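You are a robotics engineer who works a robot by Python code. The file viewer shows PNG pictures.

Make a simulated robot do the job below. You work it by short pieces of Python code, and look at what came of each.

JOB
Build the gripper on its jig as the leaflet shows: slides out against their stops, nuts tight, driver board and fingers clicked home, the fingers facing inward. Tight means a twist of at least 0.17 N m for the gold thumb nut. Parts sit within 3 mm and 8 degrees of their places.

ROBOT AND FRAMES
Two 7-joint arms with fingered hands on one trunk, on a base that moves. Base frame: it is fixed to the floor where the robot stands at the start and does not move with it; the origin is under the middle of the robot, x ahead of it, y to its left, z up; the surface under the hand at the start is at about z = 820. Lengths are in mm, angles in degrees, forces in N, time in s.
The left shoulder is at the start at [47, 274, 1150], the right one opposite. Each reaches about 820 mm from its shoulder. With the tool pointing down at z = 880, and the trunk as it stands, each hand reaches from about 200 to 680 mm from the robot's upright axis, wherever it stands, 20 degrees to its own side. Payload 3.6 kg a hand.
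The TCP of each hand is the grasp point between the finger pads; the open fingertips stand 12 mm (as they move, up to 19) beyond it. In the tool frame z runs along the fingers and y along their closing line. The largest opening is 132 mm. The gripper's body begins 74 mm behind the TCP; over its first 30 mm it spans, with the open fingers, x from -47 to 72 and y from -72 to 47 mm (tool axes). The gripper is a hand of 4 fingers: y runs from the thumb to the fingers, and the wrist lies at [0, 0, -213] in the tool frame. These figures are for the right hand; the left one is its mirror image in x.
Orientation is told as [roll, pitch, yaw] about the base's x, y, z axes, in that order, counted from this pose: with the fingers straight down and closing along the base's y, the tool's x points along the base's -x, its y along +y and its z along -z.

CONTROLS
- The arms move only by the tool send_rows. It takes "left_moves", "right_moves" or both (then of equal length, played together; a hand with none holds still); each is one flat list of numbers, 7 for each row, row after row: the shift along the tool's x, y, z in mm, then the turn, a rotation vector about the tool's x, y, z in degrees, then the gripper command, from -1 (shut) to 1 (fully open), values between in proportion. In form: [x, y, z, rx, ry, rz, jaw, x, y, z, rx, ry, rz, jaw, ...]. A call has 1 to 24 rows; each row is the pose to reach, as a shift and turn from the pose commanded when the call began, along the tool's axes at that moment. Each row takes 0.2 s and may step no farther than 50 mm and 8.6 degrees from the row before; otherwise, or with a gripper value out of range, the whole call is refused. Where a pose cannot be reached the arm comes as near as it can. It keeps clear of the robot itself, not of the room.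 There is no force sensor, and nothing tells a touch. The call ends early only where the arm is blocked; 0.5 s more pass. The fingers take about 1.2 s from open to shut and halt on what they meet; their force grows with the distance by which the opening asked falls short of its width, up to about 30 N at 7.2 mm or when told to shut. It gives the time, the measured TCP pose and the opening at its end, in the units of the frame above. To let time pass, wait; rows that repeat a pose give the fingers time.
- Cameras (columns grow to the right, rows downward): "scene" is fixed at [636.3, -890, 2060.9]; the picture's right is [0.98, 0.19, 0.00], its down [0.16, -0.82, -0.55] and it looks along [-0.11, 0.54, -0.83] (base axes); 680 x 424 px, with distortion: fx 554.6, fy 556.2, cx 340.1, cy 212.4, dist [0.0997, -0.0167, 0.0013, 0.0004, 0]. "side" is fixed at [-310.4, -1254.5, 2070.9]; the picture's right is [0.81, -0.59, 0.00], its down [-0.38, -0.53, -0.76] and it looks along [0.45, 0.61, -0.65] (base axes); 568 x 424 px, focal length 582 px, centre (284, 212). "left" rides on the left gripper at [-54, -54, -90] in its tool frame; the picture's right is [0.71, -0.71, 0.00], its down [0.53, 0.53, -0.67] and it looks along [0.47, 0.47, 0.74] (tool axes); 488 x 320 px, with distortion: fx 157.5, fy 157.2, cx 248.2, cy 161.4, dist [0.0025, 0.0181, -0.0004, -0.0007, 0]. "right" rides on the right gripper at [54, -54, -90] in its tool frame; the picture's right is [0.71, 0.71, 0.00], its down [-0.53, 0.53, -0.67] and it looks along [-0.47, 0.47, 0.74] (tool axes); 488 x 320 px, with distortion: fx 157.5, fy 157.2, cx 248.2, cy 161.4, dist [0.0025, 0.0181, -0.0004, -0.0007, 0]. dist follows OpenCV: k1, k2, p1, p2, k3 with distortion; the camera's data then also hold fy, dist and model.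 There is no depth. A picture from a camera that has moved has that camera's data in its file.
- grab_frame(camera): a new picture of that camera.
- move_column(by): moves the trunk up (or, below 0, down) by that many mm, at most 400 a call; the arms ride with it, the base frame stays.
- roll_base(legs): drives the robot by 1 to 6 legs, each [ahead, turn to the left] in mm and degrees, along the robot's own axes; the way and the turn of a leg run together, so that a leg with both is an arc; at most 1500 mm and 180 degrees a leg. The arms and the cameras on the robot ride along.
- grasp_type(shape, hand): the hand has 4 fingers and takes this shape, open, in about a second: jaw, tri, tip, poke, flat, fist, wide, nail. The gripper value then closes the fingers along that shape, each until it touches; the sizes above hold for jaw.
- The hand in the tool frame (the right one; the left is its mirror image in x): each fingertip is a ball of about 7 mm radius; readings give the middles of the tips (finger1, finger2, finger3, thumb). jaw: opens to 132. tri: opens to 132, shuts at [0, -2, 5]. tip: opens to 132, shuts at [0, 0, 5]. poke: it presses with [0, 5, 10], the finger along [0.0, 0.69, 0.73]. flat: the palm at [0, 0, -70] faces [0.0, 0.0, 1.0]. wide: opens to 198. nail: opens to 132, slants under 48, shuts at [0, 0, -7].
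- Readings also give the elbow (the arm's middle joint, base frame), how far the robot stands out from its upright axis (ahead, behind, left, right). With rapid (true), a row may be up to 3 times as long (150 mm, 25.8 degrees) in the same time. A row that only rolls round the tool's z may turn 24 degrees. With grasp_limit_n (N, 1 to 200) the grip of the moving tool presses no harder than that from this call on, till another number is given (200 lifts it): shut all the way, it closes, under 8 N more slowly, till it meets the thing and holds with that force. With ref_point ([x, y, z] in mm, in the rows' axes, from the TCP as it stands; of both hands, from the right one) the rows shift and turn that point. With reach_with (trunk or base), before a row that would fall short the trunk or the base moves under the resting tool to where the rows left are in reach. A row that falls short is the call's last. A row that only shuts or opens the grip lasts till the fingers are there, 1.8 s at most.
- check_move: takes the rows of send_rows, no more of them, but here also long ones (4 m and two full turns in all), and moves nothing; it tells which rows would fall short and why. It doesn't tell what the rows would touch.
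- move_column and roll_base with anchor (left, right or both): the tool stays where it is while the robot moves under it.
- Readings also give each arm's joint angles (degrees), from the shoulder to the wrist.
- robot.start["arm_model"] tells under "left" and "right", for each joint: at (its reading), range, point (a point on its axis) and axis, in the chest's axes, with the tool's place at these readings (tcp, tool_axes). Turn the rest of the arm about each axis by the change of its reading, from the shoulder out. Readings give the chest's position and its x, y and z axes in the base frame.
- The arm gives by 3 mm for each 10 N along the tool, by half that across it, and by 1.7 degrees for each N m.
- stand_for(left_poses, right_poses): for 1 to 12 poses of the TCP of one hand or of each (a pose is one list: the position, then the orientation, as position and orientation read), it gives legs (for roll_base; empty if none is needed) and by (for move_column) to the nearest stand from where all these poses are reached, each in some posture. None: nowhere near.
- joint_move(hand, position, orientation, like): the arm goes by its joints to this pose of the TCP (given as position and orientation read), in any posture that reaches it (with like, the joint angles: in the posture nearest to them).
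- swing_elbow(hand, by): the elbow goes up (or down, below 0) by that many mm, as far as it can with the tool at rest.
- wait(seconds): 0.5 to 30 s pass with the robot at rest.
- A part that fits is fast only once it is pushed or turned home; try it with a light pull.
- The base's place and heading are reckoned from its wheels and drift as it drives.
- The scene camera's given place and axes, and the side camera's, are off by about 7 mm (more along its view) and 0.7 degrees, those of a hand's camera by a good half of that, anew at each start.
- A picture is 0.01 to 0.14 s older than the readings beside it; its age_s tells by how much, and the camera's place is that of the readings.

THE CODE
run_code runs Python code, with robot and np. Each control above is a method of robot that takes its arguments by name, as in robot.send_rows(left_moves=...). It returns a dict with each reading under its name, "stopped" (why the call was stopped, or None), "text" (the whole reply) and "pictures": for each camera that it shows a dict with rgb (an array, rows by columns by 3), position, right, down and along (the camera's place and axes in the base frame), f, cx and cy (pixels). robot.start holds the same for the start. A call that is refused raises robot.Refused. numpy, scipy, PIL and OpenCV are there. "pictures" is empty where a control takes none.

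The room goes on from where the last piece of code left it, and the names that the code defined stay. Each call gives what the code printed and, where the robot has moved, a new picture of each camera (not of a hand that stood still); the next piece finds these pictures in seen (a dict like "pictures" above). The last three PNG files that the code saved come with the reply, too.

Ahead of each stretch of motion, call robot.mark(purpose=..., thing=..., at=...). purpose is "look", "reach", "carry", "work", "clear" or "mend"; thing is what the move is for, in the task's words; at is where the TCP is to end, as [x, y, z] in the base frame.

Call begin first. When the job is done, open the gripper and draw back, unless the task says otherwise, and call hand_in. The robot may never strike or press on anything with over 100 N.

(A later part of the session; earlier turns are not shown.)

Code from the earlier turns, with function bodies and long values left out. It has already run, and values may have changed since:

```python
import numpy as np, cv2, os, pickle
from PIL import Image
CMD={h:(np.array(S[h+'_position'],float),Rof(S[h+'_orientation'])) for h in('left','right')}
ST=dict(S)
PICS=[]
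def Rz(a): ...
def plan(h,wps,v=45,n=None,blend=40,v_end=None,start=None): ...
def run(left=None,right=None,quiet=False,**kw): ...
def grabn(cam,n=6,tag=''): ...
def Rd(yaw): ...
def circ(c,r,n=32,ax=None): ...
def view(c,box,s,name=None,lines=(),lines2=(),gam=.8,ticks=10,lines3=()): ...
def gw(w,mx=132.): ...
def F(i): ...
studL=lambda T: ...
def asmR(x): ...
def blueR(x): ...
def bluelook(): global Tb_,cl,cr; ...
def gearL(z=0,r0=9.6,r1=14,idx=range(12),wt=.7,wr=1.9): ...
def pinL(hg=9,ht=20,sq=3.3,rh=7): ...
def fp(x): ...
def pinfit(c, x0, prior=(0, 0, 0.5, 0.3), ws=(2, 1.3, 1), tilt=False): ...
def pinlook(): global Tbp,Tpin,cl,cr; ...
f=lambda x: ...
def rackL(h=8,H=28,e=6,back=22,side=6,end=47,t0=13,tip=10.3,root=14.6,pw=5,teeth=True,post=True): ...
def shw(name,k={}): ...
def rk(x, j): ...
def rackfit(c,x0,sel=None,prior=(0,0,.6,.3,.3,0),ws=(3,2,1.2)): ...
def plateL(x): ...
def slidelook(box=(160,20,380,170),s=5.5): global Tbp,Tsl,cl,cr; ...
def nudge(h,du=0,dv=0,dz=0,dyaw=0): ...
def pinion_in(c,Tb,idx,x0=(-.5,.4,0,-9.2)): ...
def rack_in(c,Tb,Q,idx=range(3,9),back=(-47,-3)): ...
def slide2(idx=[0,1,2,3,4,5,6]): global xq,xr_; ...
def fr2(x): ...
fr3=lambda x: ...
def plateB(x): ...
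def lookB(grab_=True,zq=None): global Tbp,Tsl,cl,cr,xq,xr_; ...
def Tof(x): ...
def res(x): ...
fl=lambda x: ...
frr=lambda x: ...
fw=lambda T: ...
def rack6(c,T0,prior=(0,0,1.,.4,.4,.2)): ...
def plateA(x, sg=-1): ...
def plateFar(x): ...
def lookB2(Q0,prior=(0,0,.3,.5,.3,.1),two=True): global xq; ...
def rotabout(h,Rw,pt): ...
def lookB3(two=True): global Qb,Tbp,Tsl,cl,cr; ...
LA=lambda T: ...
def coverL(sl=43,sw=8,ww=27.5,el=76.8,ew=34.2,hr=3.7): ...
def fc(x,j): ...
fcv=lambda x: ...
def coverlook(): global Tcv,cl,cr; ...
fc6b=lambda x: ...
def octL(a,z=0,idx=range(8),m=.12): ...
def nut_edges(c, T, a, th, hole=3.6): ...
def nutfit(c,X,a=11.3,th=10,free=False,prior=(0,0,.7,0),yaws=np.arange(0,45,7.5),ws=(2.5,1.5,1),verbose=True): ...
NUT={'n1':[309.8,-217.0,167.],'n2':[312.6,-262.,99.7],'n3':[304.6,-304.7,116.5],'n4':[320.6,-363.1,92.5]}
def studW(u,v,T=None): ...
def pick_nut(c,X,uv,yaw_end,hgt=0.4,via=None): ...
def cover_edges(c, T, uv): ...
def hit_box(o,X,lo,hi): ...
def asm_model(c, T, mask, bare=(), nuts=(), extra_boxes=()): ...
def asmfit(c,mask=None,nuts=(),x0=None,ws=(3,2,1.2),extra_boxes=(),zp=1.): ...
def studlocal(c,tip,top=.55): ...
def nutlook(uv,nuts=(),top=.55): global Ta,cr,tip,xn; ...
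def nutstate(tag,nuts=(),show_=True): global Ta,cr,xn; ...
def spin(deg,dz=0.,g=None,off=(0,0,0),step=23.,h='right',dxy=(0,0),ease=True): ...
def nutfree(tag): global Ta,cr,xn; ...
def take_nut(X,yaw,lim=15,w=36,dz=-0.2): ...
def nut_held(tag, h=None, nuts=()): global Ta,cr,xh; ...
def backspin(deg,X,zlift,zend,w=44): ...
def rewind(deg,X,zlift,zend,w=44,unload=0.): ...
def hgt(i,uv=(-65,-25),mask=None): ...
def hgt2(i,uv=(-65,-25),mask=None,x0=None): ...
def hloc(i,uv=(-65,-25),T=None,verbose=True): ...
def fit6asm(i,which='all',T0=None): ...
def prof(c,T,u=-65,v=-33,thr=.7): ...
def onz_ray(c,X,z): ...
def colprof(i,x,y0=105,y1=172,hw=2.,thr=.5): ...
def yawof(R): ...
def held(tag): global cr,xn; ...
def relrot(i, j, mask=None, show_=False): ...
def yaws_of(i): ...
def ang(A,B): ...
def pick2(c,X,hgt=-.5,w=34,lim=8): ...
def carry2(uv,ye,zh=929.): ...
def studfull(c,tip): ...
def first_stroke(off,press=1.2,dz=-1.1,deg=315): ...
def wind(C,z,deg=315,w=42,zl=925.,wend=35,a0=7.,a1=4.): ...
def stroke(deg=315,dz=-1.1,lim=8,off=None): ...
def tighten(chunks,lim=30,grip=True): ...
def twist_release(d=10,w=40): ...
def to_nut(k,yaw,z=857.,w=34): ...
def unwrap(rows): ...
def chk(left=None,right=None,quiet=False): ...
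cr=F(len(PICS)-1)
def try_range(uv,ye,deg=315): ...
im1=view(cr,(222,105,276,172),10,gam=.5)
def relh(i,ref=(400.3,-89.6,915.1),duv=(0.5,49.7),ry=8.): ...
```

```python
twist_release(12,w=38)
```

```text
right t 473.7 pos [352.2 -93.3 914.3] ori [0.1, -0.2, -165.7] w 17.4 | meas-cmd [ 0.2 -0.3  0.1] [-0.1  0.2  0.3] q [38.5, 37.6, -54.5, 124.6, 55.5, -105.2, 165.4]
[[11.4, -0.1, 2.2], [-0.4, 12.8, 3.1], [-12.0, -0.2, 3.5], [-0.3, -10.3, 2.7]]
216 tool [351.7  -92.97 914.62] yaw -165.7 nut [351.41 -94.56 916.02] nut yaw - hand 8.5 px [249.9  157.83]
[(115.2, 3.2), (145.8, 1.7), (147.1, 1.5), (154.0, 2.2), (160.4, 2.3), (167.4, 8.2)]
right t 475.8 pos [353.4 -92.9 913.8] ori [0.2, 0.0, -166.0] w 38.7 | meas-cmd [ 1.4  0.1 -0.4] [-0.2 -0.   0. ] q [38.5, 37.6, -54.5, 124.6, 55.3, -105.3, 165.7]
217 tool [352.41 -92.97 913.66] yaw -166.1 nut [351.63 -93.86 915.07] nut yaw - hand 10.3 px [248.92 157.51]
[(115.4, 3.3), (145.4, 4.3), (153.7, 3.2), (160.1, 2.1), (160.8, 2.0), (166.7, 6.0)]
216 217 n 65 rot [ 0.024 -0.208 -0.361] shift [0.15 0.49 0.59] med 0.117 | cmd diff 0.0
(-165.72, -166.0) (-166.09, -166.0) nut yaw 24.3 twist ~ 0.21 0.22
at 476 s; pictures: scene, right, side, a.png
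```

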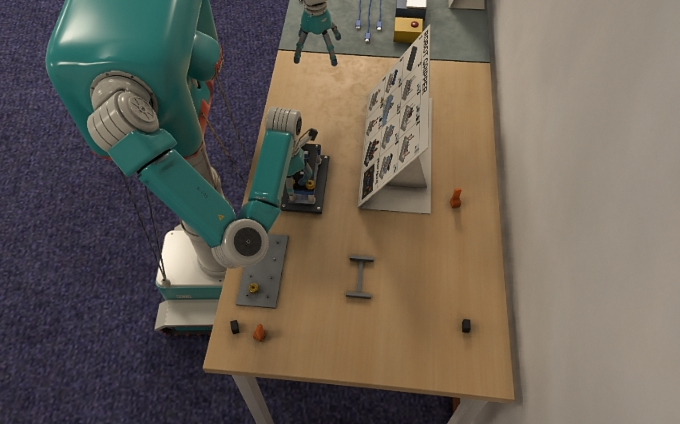

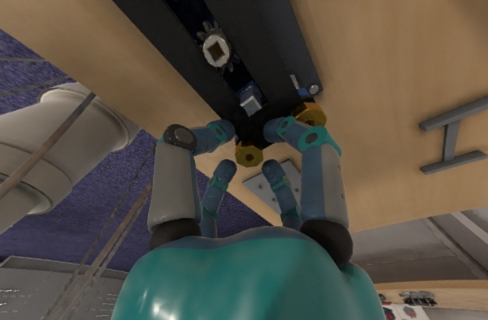

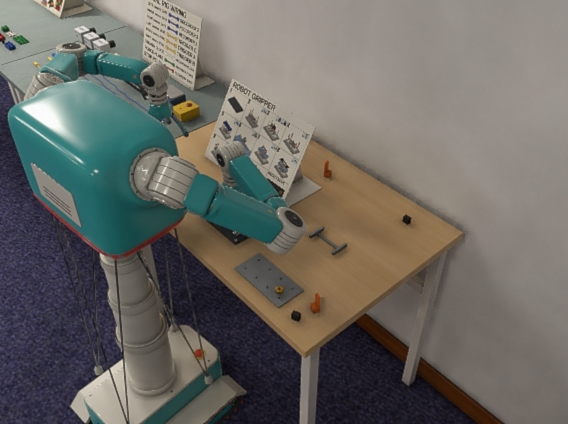

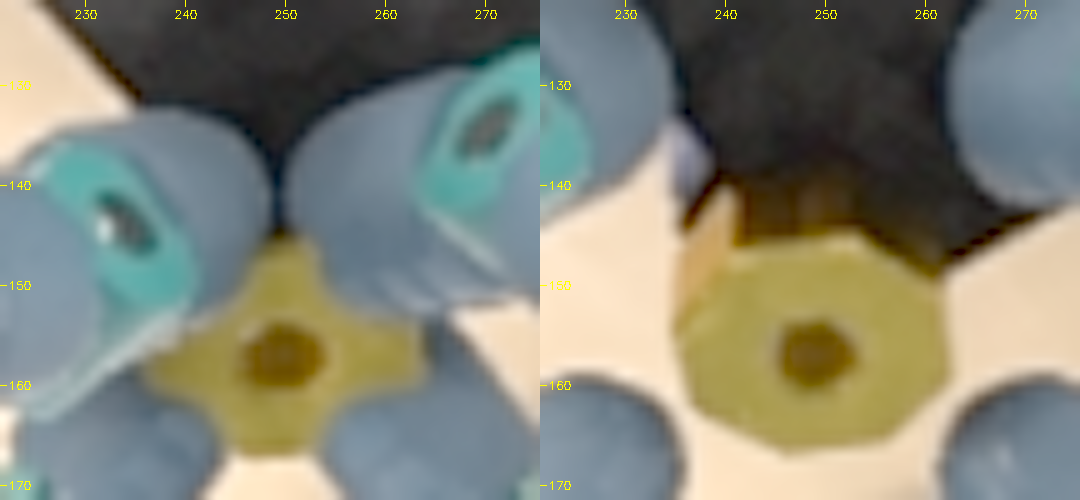

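```python
def regrip_twist(back,C,z=914.,tw=35,w=36):
    p,R=CMD['right']; C=np.array([*C,z]); up=np.array([C[0],C[1],922.])
    n=int(np.ceil((back-12)/23.5)); rows=[(up,Rz(7)@R,gw(w))]+[(up,Rz(7+(back-12)*(k+1)/n)@R,gw(w)) for k in range(n)]+[(C+[0,0,1],Rz(back)@R,gw(34)),(C,Rz(back)@R,gw(34))]
    run(right=rows); p,R=CMD['right']; run(right=[(p,R,-1),(p,R,-1)],grasp_limit_n=30); print(ST['right_fingertips'])
    run(right=spin(-tw,0,step=9,ease=False)); print(ST['right_fingertips']); twist_release(0,w=38)
regrip_twist(55.3,(351.8,-93.2))
```

```text
right t 477.3 pos [353.9 -94.  913.4] ori [0.1, 0.1, -110.8] w 35.5 | meas-cmd [ 2.1 -0.8 -0.6] [ 0.1 -0.1 -0.1] q [46.5, 42.8, -63.7, 125.2, 60.0, -96.6, 115.9]
right t 479.2 pos [351.4 -94.  911.9] ori [0.1, 0.1, -110.9] w 19.5 | meas-cmd [-0.4 -0.8 -2.1] [ 0.1 -0.1 -0.2] q [46.5, 42.7, -63.7, 125.2, 60.0, -96.6, 116.0]
[[14.8, -0.5, 3.6], [-0.6, 14.2, 4.1], [-15.3, -0.4, 4.9], [0.3, -15.1, 4.3]]
right t 480.5 pos [351.8 -94.1 912.9] ori [0.1, -0.1, -145.2] w 19.3 | meas-cmd [ 0.  -0.9 -1.1] [-0.1  0.   0.5] q [41.3, 39.5, -57.7, 124.8, 57.2, -102.4, 147.1]
[[12.4, 0.8, 2.6], [-0.9, 11.8, 2.7], [-12.9, 0.0, 4.1], [0.0, -12.6, 2.4]]
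218 tool [351.57 -93.9  912.57] yaw -145.3 nut [350.52 -94.03 914.7 ] nut yaw - hand 5.2 px [247.9  157.29]
[(144.9, 3.5), (153.4, 2.3), (159.8, 2.1), (166.5, 1.7), (171.0, 4.1)]
right t 482.2 pos [351.3 -92.2 913.6] ori [0.1, 0.1, -145.7] w 38.2 | meas-cmd [-0.5  1.  -0.4] [-0.  -0.1 -0. ] q [41.2, 39.4, -57.6, 125.0, 57.1, -102.6, 147.7]
219 tool [350.84 -93.02 913.53] yaw -145.8 nut [350.02 -94.15 913.82] nut yaw - hand 7.4 px [248.44 156.68]
[(144.5, 4.5), (146.6, 1.2), (153.0, 2.9), (159.2, 2.0), (165.8, 2.0), (169.0, 1.6), (171.0, 3.9)]
218 219 n 77 rot [ 0.038 -0.076 -0.441] shift [-0.47  0.69  0.72] med 0.086 | cmd diff 0.0
(-145.28, -145.7) (-145.78, -145.7) nut yaw 41.6 twist ~ 0.26 0.29
at 482 s; pictures: scene, right, side, a.png
```

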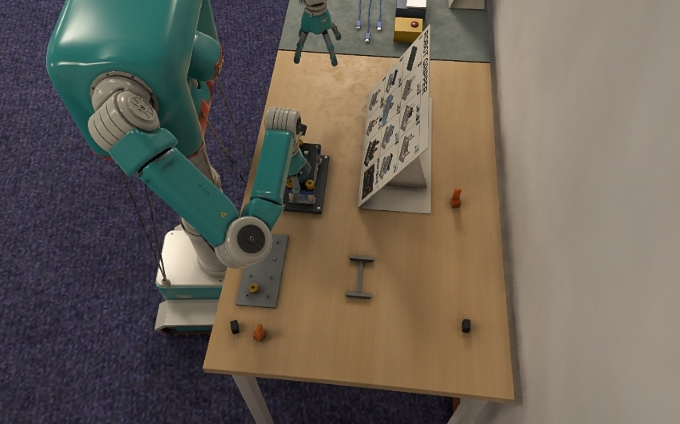

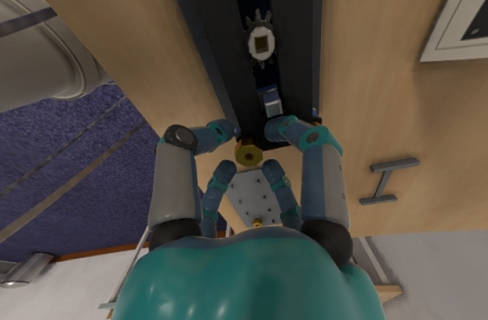

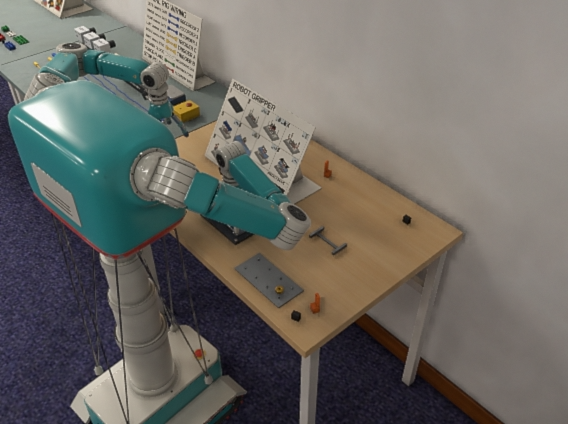

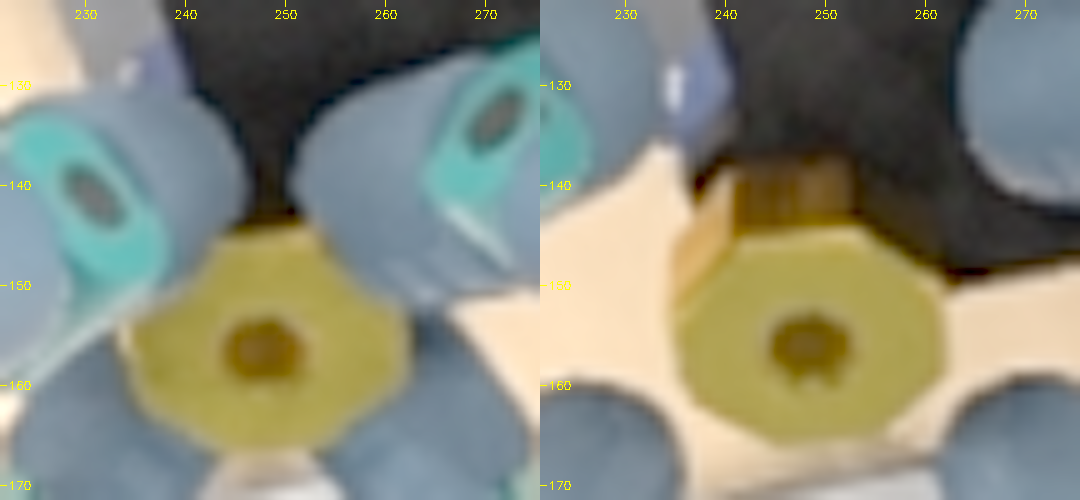

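```python
p,R=CMD['right']; R=Rz(7.4)@R; run(right=[(p,R,gw(33)),(p,R,-1),(p,R,-1)],grasp_limit_n=30); print(ST['right_fingertips'])
run(right=spin(-28,0,step=8,ease=False)); print(ST['right_fingertips']); twist_release(0,w=38)
```

```text
right t 484.8 pos [352.2 -93.6 914.4] ori [0.1, -0.1, -138.3] w 17.4 | meas-cmd [ 0.4 -0.4  0.4] [-0.1  0.   0. ] q [42.2, 40.2, -58.6, 125.0, 57.8, -101.4, 140.8]
[[11.9, -0.5, 3.5], [0.4, 12.2, 2.9], [-12.0, 0.2, 3.1], [-0.8, -11.7, 4.2]]
right t 486.0 pos [351.1 -93.4 913.1] ori [0.0, 0.1, -165.8] w 16.9 | meas-cmd [-0.7 -0.2 -0.9] [ 0.  -0.1  0.5] q [38.2, 37.8, -54.4, 125.0, 55.0, -105.2, 165.5]
[[11.5, -0.1, 3.1], [-0.6, 11.2, 3.2], [-11.1, 0.2, 3.3], [0.6, -10.5, 2.8]]
220 tool [350.69 -94.22 914.18] yaw -165.8 nut [349.77 -94.7  915.51] nut yaw - hand 8.0 px [248.51 157.17]
[(110.0, 1.6), (111.1, 1.8), (112.0, 1.8), (112.8, 1.5), (144.8, 2.6), (153.5, 2.4), (159.7, 2.4), (160.9, 1.0), (166.5, 8.1)]
right t 488.2 pos [351.5 -93.1 913.6] ori [0.1, 0.3, -166.2] w 37.7 | meas-cmd [-0.3  0.1 -0.4] [-0.  -0.3  0.1] q [38.2, 37.7, -54.3, 125.0, 54.8, -105.3, 166.0]
221 tool [351.44 -93.21 913.96] yaw -166.2 nut [350.25 -93.27 915.15] nut yaw - hand 10.9 px [247.96 156.85]
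[(112.8, 3.0), (144.6, 5.3), (146.7, 1.8), (153.1, 3.1), (159.7, 2.6), (166.4, 7.0)]
220 221 n 58 rot [ 0.064 -0.261 -0.608] shift [ 0.92 -0.14  0.38] med 0.106 | cmd diff 0.0
(-165.82, -166.3) (-166.24, -166.3) nut yaw 24.7 twist ~ 0.36 0.25
at 488 s; pictures: scene, right, side, a.png
```

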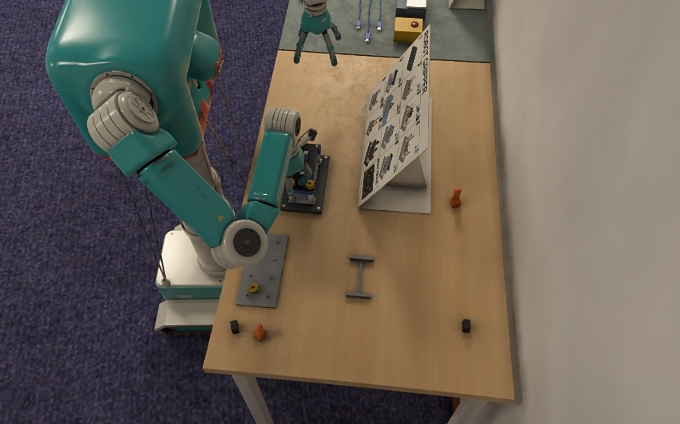

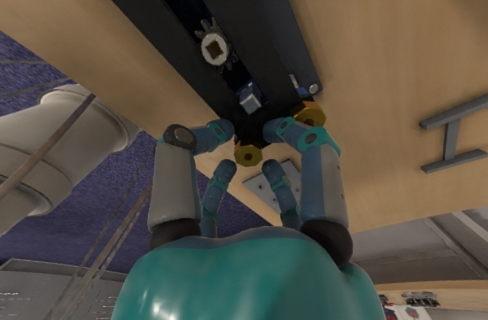

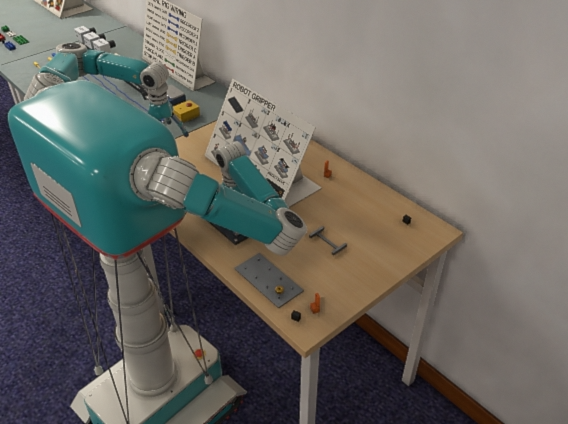

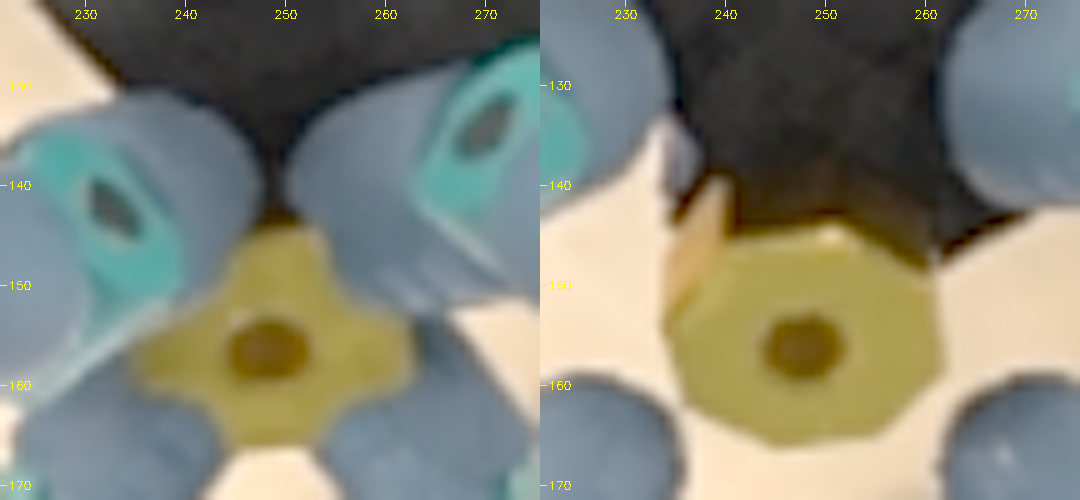

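```python
def to_nut(k,yaw,z=857.,w=34):
    x,y,_=NUT[k]; p,R=CMD['right']; y0=yawof(R); 
    robot.mark(purpose='reach',thing='gold thumb nut',at=[x,y,840.])
    Y=lambda s:Rd(y0+(yaw-y0)*s)
    wp=[([p[0]+2,p[1],940],Y(.02),gw(38)),([365,-170,936],Y(.35),gw(38)),([x+14,y+12,888],Y(.93),gw(w+1)),([x+.8,y+1,872],Y(1),gw(w)),([x+.8,y+1,z],Y(1),gw(w))]
    pl=plan('right',wp,v=46,blend=25,v_end=6)
    print(len(pl)); t=chk(right=pl)
    if 'every row' in t: run(right=pl)
to_nut('n4',2.5,w=34)
if CMD['right'][0][2]<870:
    cr=grabn('right',8,'nut4 hover'); cr=F(len(PICS)-1); X4,L=nutfit(cr,[*NUT['n4'][:2],841.],a=11,th=10.5)
    Rp=Rd(2.5); tips=[circ(X4[:3]+Rp@np.array(d)*24+[0,0,-7],7) for d in([1,0,0],[0,1,0],[-1,0,0],[0,-1,0])]
    a=view(cr,(200,100,300,190),9,lines=L,lines2=tips,gam=.6); Image.fromarray(a).save('a.png'); print(cr['tool'][0])
```

```text
24
every row is in reach
right t 493.4 pos [ 321.4 -362.7  858.4] ori [0.0, 0.1, 2.5] w 34.0 | meas-cmd [-0.  -0.6  1.4] [-0.   0.1 -0. ] q [24.6, 91.5, -69.4, 130.4, 58.1, -54.5, -25.4]
nut [ 321.9  -362.66  840.67    4.68] yaw mod 45 4.7 err 0.17
[ 320.91511526 -363.01746338  858.19430847]
at 493 s; pictures: scene, right, side, a.png
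```

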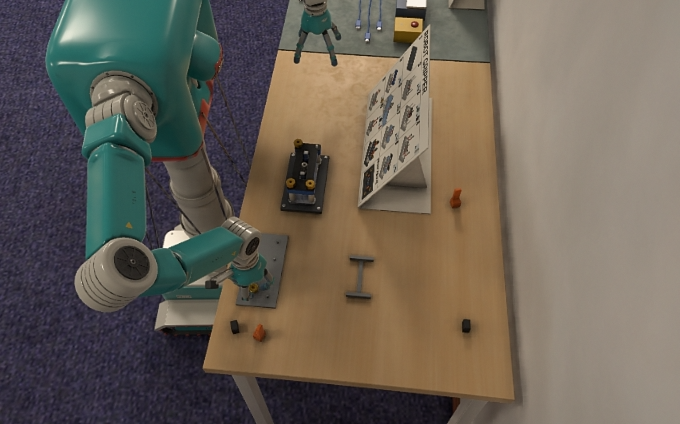

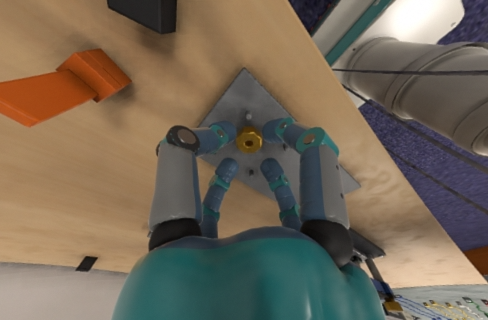

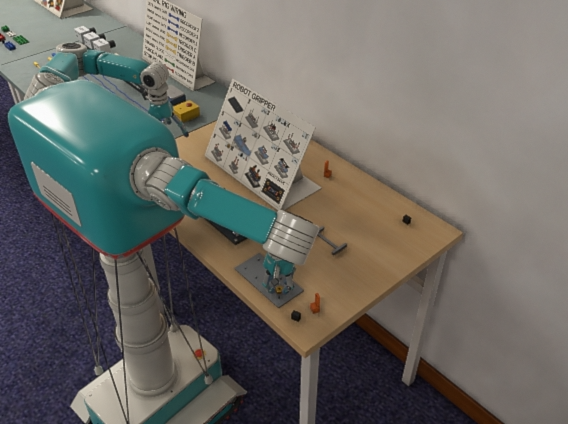

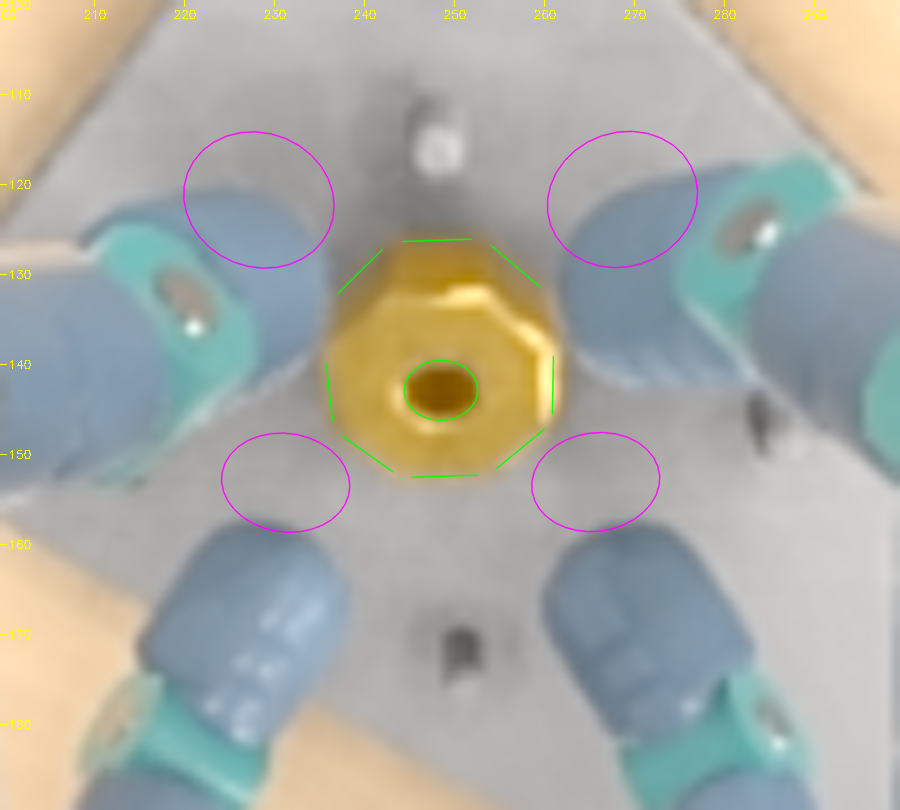

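```python
ok=pick2(cr,X4,hgt=.9,w=34); print(ok)
if ok:
    def carry2(uv,ye,zh=929.):
        p,R=CMD['right']; y0=yawof(R); Y=lambda s:Rd(y0+(ye-y0)*s); tip=studW(*uv); e=np.array([tip[0]+.7,tip[1]+1,zh])
        robot.mark(purpose='carry',thing='gold thumb nut',at=[float(tip[0]),float(tip[1]),920.])
        up=plan('right',[(p+[0,0,18],R,-1)],v=10)
        wp=[([345,p[1]+45,905],Y(.17),-1),([382,-170,946],Y(.55),-1),([e[0],e[1],948],Y(1),-1),(e,Y(1),-1)]
        pl=up+plan('right',wp,v=44,blend=22,v_end=4,start=up[-1]); print(len(pl))
        if 'every row' in chk(right=pl): run(right=pl); print(ST['right_fingertips'])
    carry2((65,-25),165.,zh=928.); nutlook((65,-25),nuts=[(-65,-25),(65,25),(-65,25)])
```

```text
right t 495.5 pos [ 322.1 -360.4  838.8] ori [0.1, 0.3, 4.5] w 20.0 | meas-cmd [-0.3  1.3 -1.6] [ 0.1  0.3 -0.2] q [23.8, 88.7, -70.4, 127.8, 55.9, -54.0, -27.0]
[[14.2, 0.2, 4.8], [0.4, 14.1, 5.0], [-15.4, 0.5, 4.6], [-0.6, -15.7, 3.6]]
True
28
every row is in reach
right t 502.1 pos [388.   41.4 927.8] ori [0.0, 0.2, 164.7] w 19.1 | meas-cmd [-1.8 -0.1 -0.2] [-0.1 -0.2 -0.3] q [72.4, 24.8, -81.1, 99.2, 73.6, -81.8, -154.7]
[[14.2, 0.2, 4.8], [0.4, 14.1, 5.0], [-15.4, 0.5, 4.6], [0.4, -16.2, 5.2]]
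nut [385.93  41.05 928.34 164.47] yaw mod 45 29.5 err 0.4
efit [370.28, -25.21, 898.6, 95.32] n 216 / 216 med 0.08 rms 0.31 sd [0.06, 0.15, 0.2, 0.04]
223 tool [387.89  40.99 927.77] stud model [389.15  41.82 906.  ] local [389.57  42.83 906.  ] | stud-nut [  3.64   1.77 -22.33]
at 502 s; pictures: scene, right, side, a.png
```

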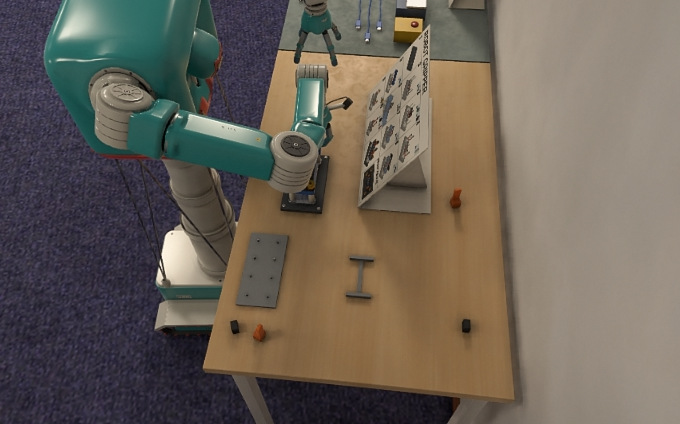

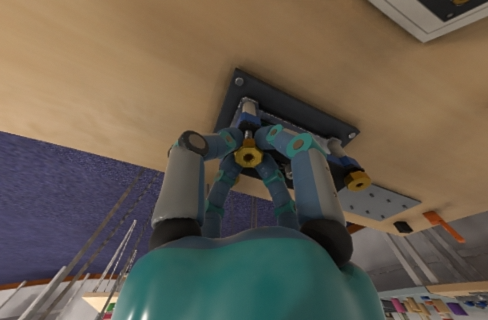

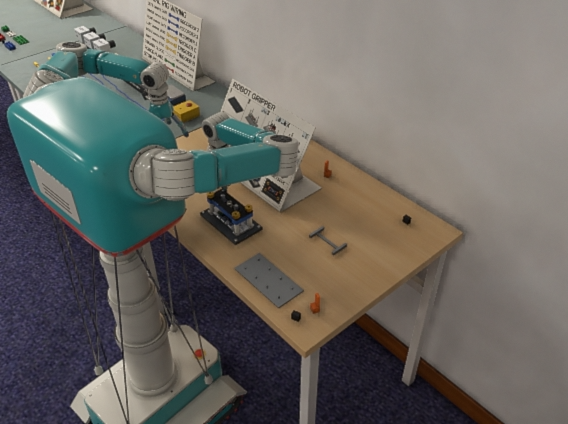

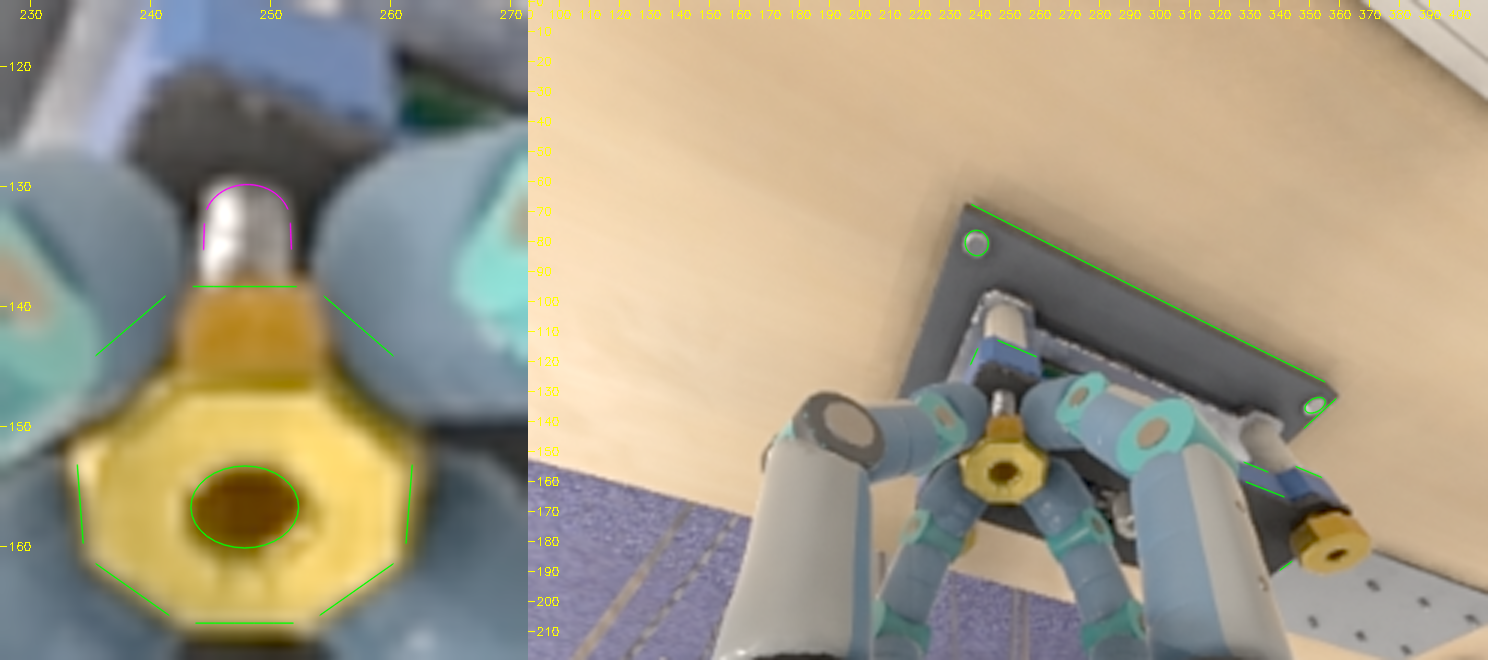

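```python
p,R=CMD['right']; d=np.array([1.6,.75,0]); run(right=[(p+d*.7+[0,0,-2.5],R,-1),(p+d+[0,0,-5],R,-1)]); nutlook((65,-25),nuts=[(-65,-25),(65,25),(-65,25)],top=.3); print(colprof(len(PICS)-1,248,120,172,hw=1.))
```

```text
right t 503.0 pos [391.8  41.1 922.7] ori [0.0, 0.1, 164.7] w 18.7 | meas-cmd [ 0.4 -1.1 -0.3] [-0.  -0.1 -0.3] q [72.1, 24.5, -81.4, 98.0, 73.3, -81.3, -155.5]
nut [389.64  40.81 923.14 164.81] yaw mod 45 29.8 err 0.45
efit [370.66, -26.02, 899.2, 95.43] n 191 / 195 med 0.09 rms 0.22 sd [0.06, 0.18, 0.22, 0.04]
224 tool [391.39  40.68 922.54] stud model [389.4   41.05 906.6 ] local [389.81  42.13 906.6 ] | stud-nut [  0.18   1.32 -16.54]
[(120.7, 0.6), (126.9, 1.8), (127.8, 1.5), (129.1, 1.4), (136.9, 3.2), (137.9, 2.8), (139.8, 1.1), (145.3, 0.7), (147.5, 5.7), (148.7, 0.7), (153.0, 6.4), (161.3, 5.1), (164.8, 0.8), (166.7, 7.2), (168.8, 0.7)]
at 503 s; pictures: scene, right, side, a.png
```

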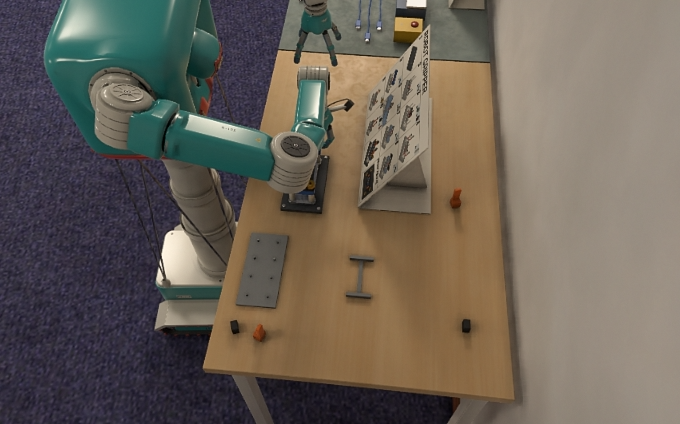

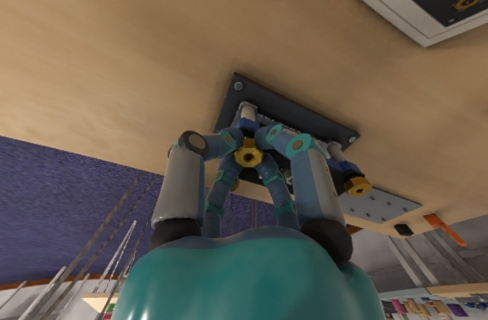

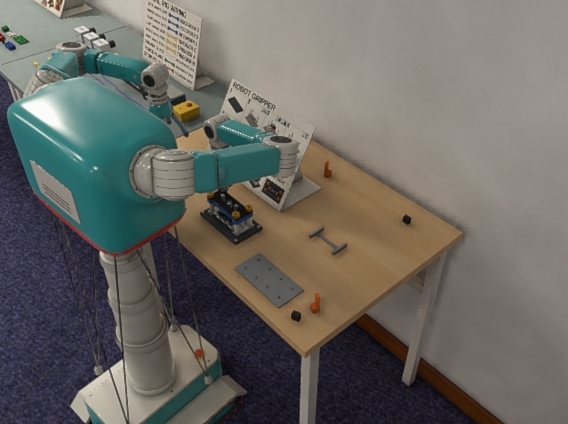

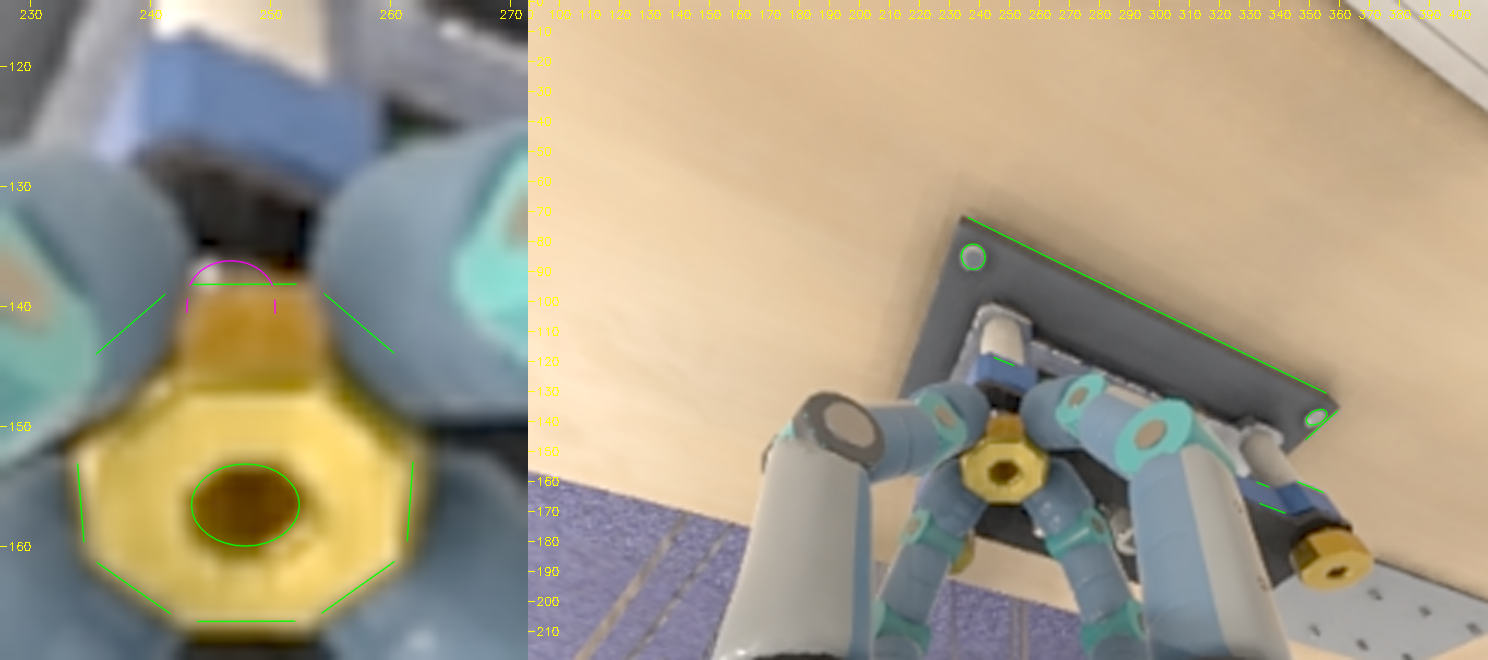

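```python
p,R=CMD['right']; d=np.array([-.65,.65,0]); run(right=[(p+d+[0,0,-1.5],R,-1),(p+d+[0,0,-4],R,-1),(p+d+[0,0,-6.],R,-1)]); print(ST['right_fingertips']); held('nut4 on stud')
```

```text
right t 504.1 pos [392.   43.5 918.9] ori [0.0, 0.1, 164.7] w 19.4 | meas-cmd [1.3 0.6 1.9] [-0.  -0.1 -0.3] q [71.8, 23.9, -81.7, 97.3, 73.0, -81.0, -155.7]
[[15.7, 0.1, 6.3], [0.4, 14.1, 5.0], [-15.4, 0.5, 4.6], [0.4, -16.2, 5.2]]
225 tool [391.68  42.95 918.38] yaw 164.7 nut [390.76  43.56 920.95] nut yaw - hand 1.1 px [247.95 157.83]
[(105.6, 2.3), (107.8, 2.2), (108.9, 1.5), (120.2, 5.1), (128.2, 2.3), (130.1, 1.0), (131.3, 1.5), (138.3, 5.0), (147.5, 4.0), (153.6, 5.1), (160.8, 2.7), (162.3, 3.9), (167.6, 6.7)]
at 504 s; pictures: scene, right, side, a.png
```

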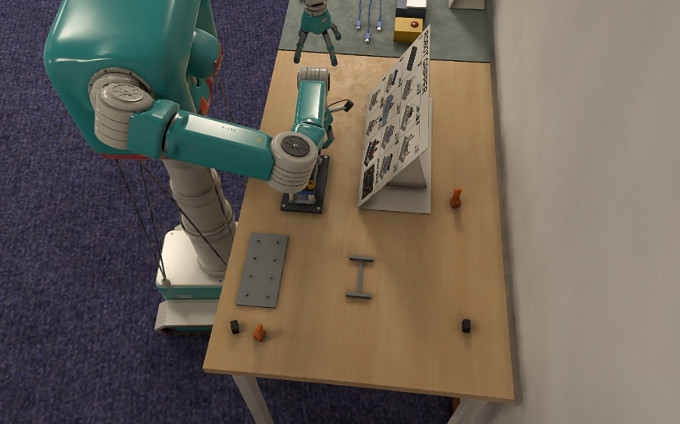

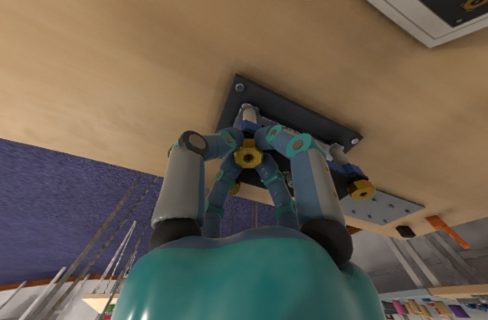

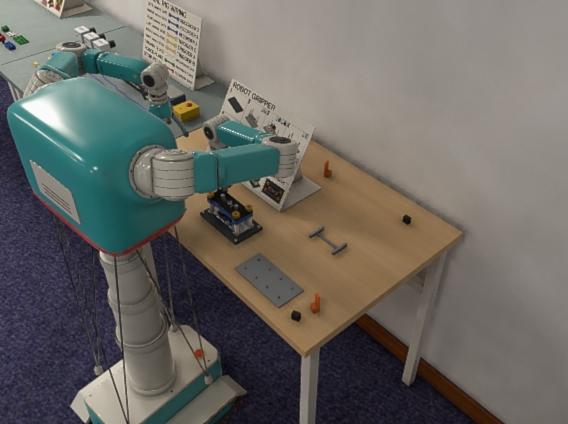

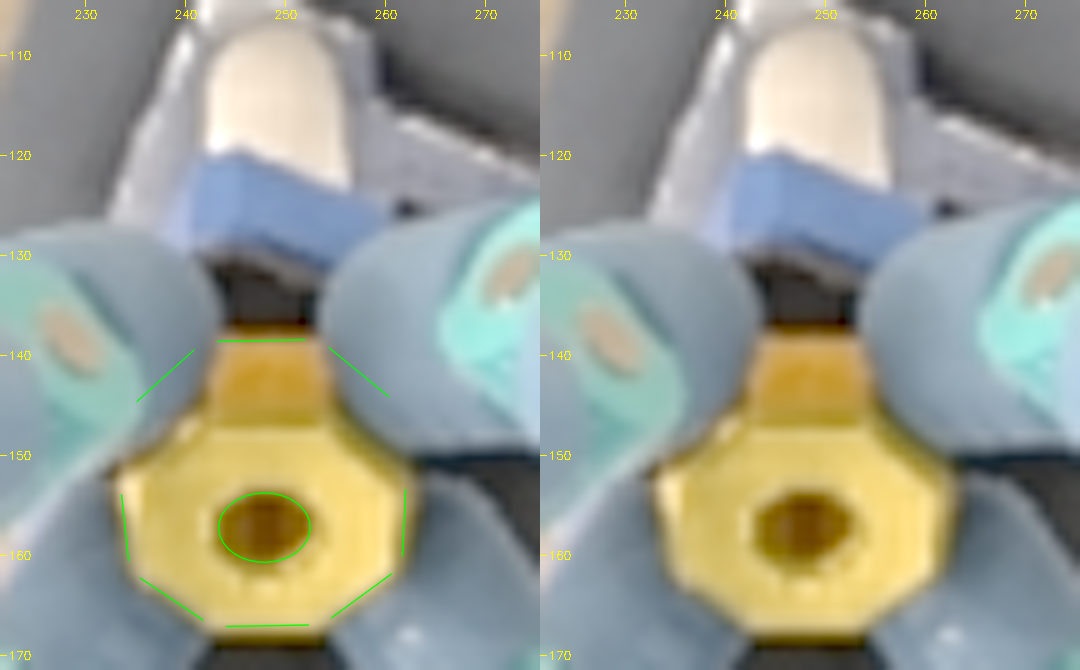

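```python
robot.mark(purpose='work',thing='gold thumb nut',at=[391.,42.,914.])
p,R=CMD['right']; rows=spin(-90,-.3,off=(-.1,-.5,0)); rows=[(q+np.array([0,-.6,-1.5])*min(1,(k+1)/2),Rk,g) for k,(q,Rk,g) in enumerate(rows)]
run(right=rows); print(ST['right_fingertips']); held('nut4 quarter turn')
```

```text
right t 505.6 pos [390.   43.  914.9] ori [0.3, 0.0, 75.0] w 18.9 | meas-cmd [-0.2  0.2 -0.3] [0.1 0.3 0. ] q [63.2, 22.1, -72.5, 97.3, 65.7, -89.4, -69.3]
[[15.7, 0.1, 6.3], [0.4, 14.1, 5.0], [-15.4, 0.5, 4.6], [0.4, -16.2, 5.2]]
226 tool [389.43  42.24 914.52] yaw 75.0 nut [390.13  41.86 918.78] nut yaw - hand -0.2 px [248.69 158.14]
[(119.6, 3.6), (127.5, 2.9), (131.2, 1.4), (138.4, 3.3), (147.8, 2.1), (152.2, 1.1), (154.1, 5.8), (161.1, 3.4), (162.1, 4.4), (167.5, 7.0)]
at 506 s; pictures: scene, right, side, a.png
```

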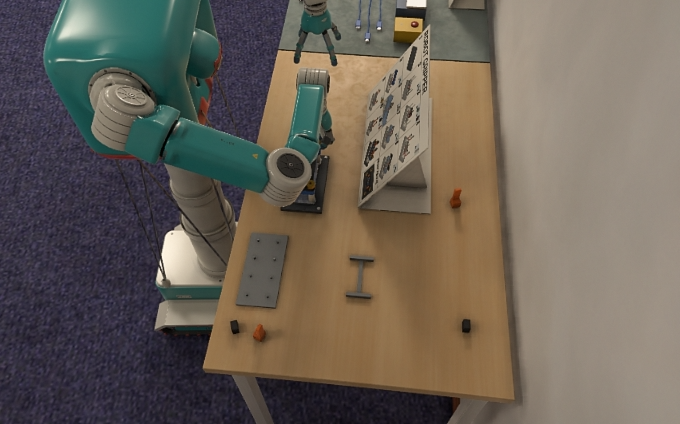

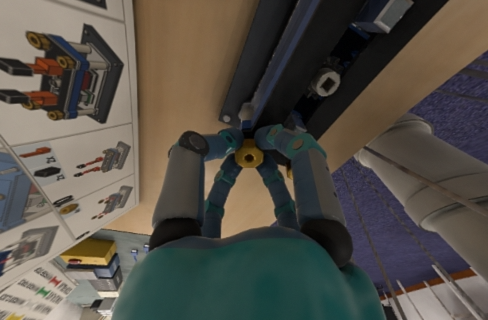

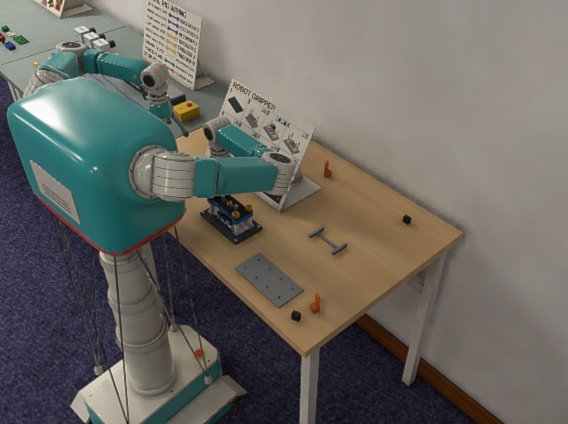

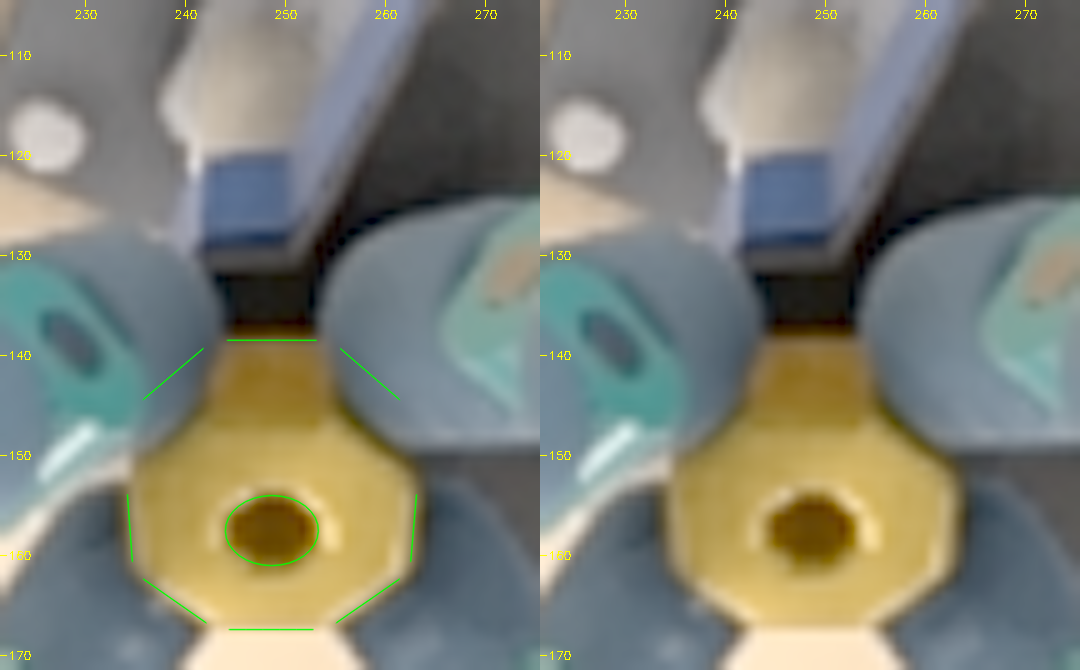

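```python
first_stroke((-.1,-.5,0),press=.8,dz=-.6,deg=225); held('nut4 stroke 1'); print(CMD['right'][0]); im1=view(cr,(222,105,276,172),10,gam=.5)
wind((390.3,42.),916.2,deg=315,w=40,a0=5,a1=0); stroke(dz=-1.); held('nut4 stroke 2')
Image.fromarray(np.hstack([im1,view(cr,(222,105,276,172),10,gam=.5)])).save('a.png')
```

```text
right t 508.4 pos [389.3  42.5 914.7] ori [0.0, -0.3, -150.1] w 19.9 | meas-cmd [-1.8  0.1  0.9] [-0.1  0.3 -0.1] q [48.0, 13.7, -54.7, 96.2, 49.0, -105.9, 144.9]
[[15.7, 0.1, 6.3], [0.4, 14.1, 5.0], [-16.0, -0.4, 4.6], [-0.3, -16.1, 3.2]] change 2.0
227 tool [390.05  42.23 914.45] yaw -150.2 nut [389.19  42.99 919.22] nut yaw - hand -2.8 px [247.86 158.72]
[(105.5, 2.4), (107.8, 4.7), (120.2, 5.1), (129.1, 2.3), (131.2, 1.7), (132.1, 2.2), (139.2, 5.4), (140.8, 1.4), (146.4, 2.0), (148.5, 1.8), (154.6, 4.4), (160.8, 4.0), (168.2, 5.0)]
[391.09142823  42.39006765 913.8       ]
right t 513.3 pos [391.2  42.3 915.6] ori [-0.1, -0.2, 165.0] w 33.8 | meas-cmd [ 0.9  0.3 -0.6] [ 0.1  0.2 -0. ] q [78.5, 24.7, -90.1, 97.4, 78.3, -72.6, -154.1]
right t 514.6 pos [390.9  42.5 915.6] ori [-0.1, -0.2, 165.0] w 17.0 | meas-cmd [ 0.6  0.5 -0.6] [ 0.1  0.2 -0. ] q [78.5, 24.7, -90.1, 97.4, 78.3, -72.6, -154.0]
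[[15.9, 0.7, 5.4], [-0.1, 16.0, 5.1], [-17.0, -0.6, 5.7], [0.1, -15.3, 4.2]]
right t 518.0 pos [390.3  42.5 913.9] ori [-0.1, -0.2, -150.3] w 16.4 | meas-cmd [ 0.   0.5 -1.3] [-0.   0.2 -0.3] q [49.2, 14.7, -56.1, 96.5, 50.7, -104.5, 146.2]
[[13.9, 0.1, 5.1], [0.0, 15.3, 5.8], [-16.6, 0.1, 6.0], [-0.5, -14.4, 4.6]] change 2.0
228 tool [390.39  42.22 913.8 ] yaw -150.3 nut [389.51  42.54 917.51] nut yaw - hand -1.4 px [247.99 158.22]
[(105.6, 2.9), (108.5, 4.2), (120.8, 5.8), (129.2, 2.3), (129.9, 2.4), (133.0, 2.2), (138.6, 4.8), (146.3, 3.6), (147.7, 2.9), (154.3, 3.2), (160.4, 3.9), (167.7, 5.5)]
at 518 s; pictures: scene, right, side, a.png
```

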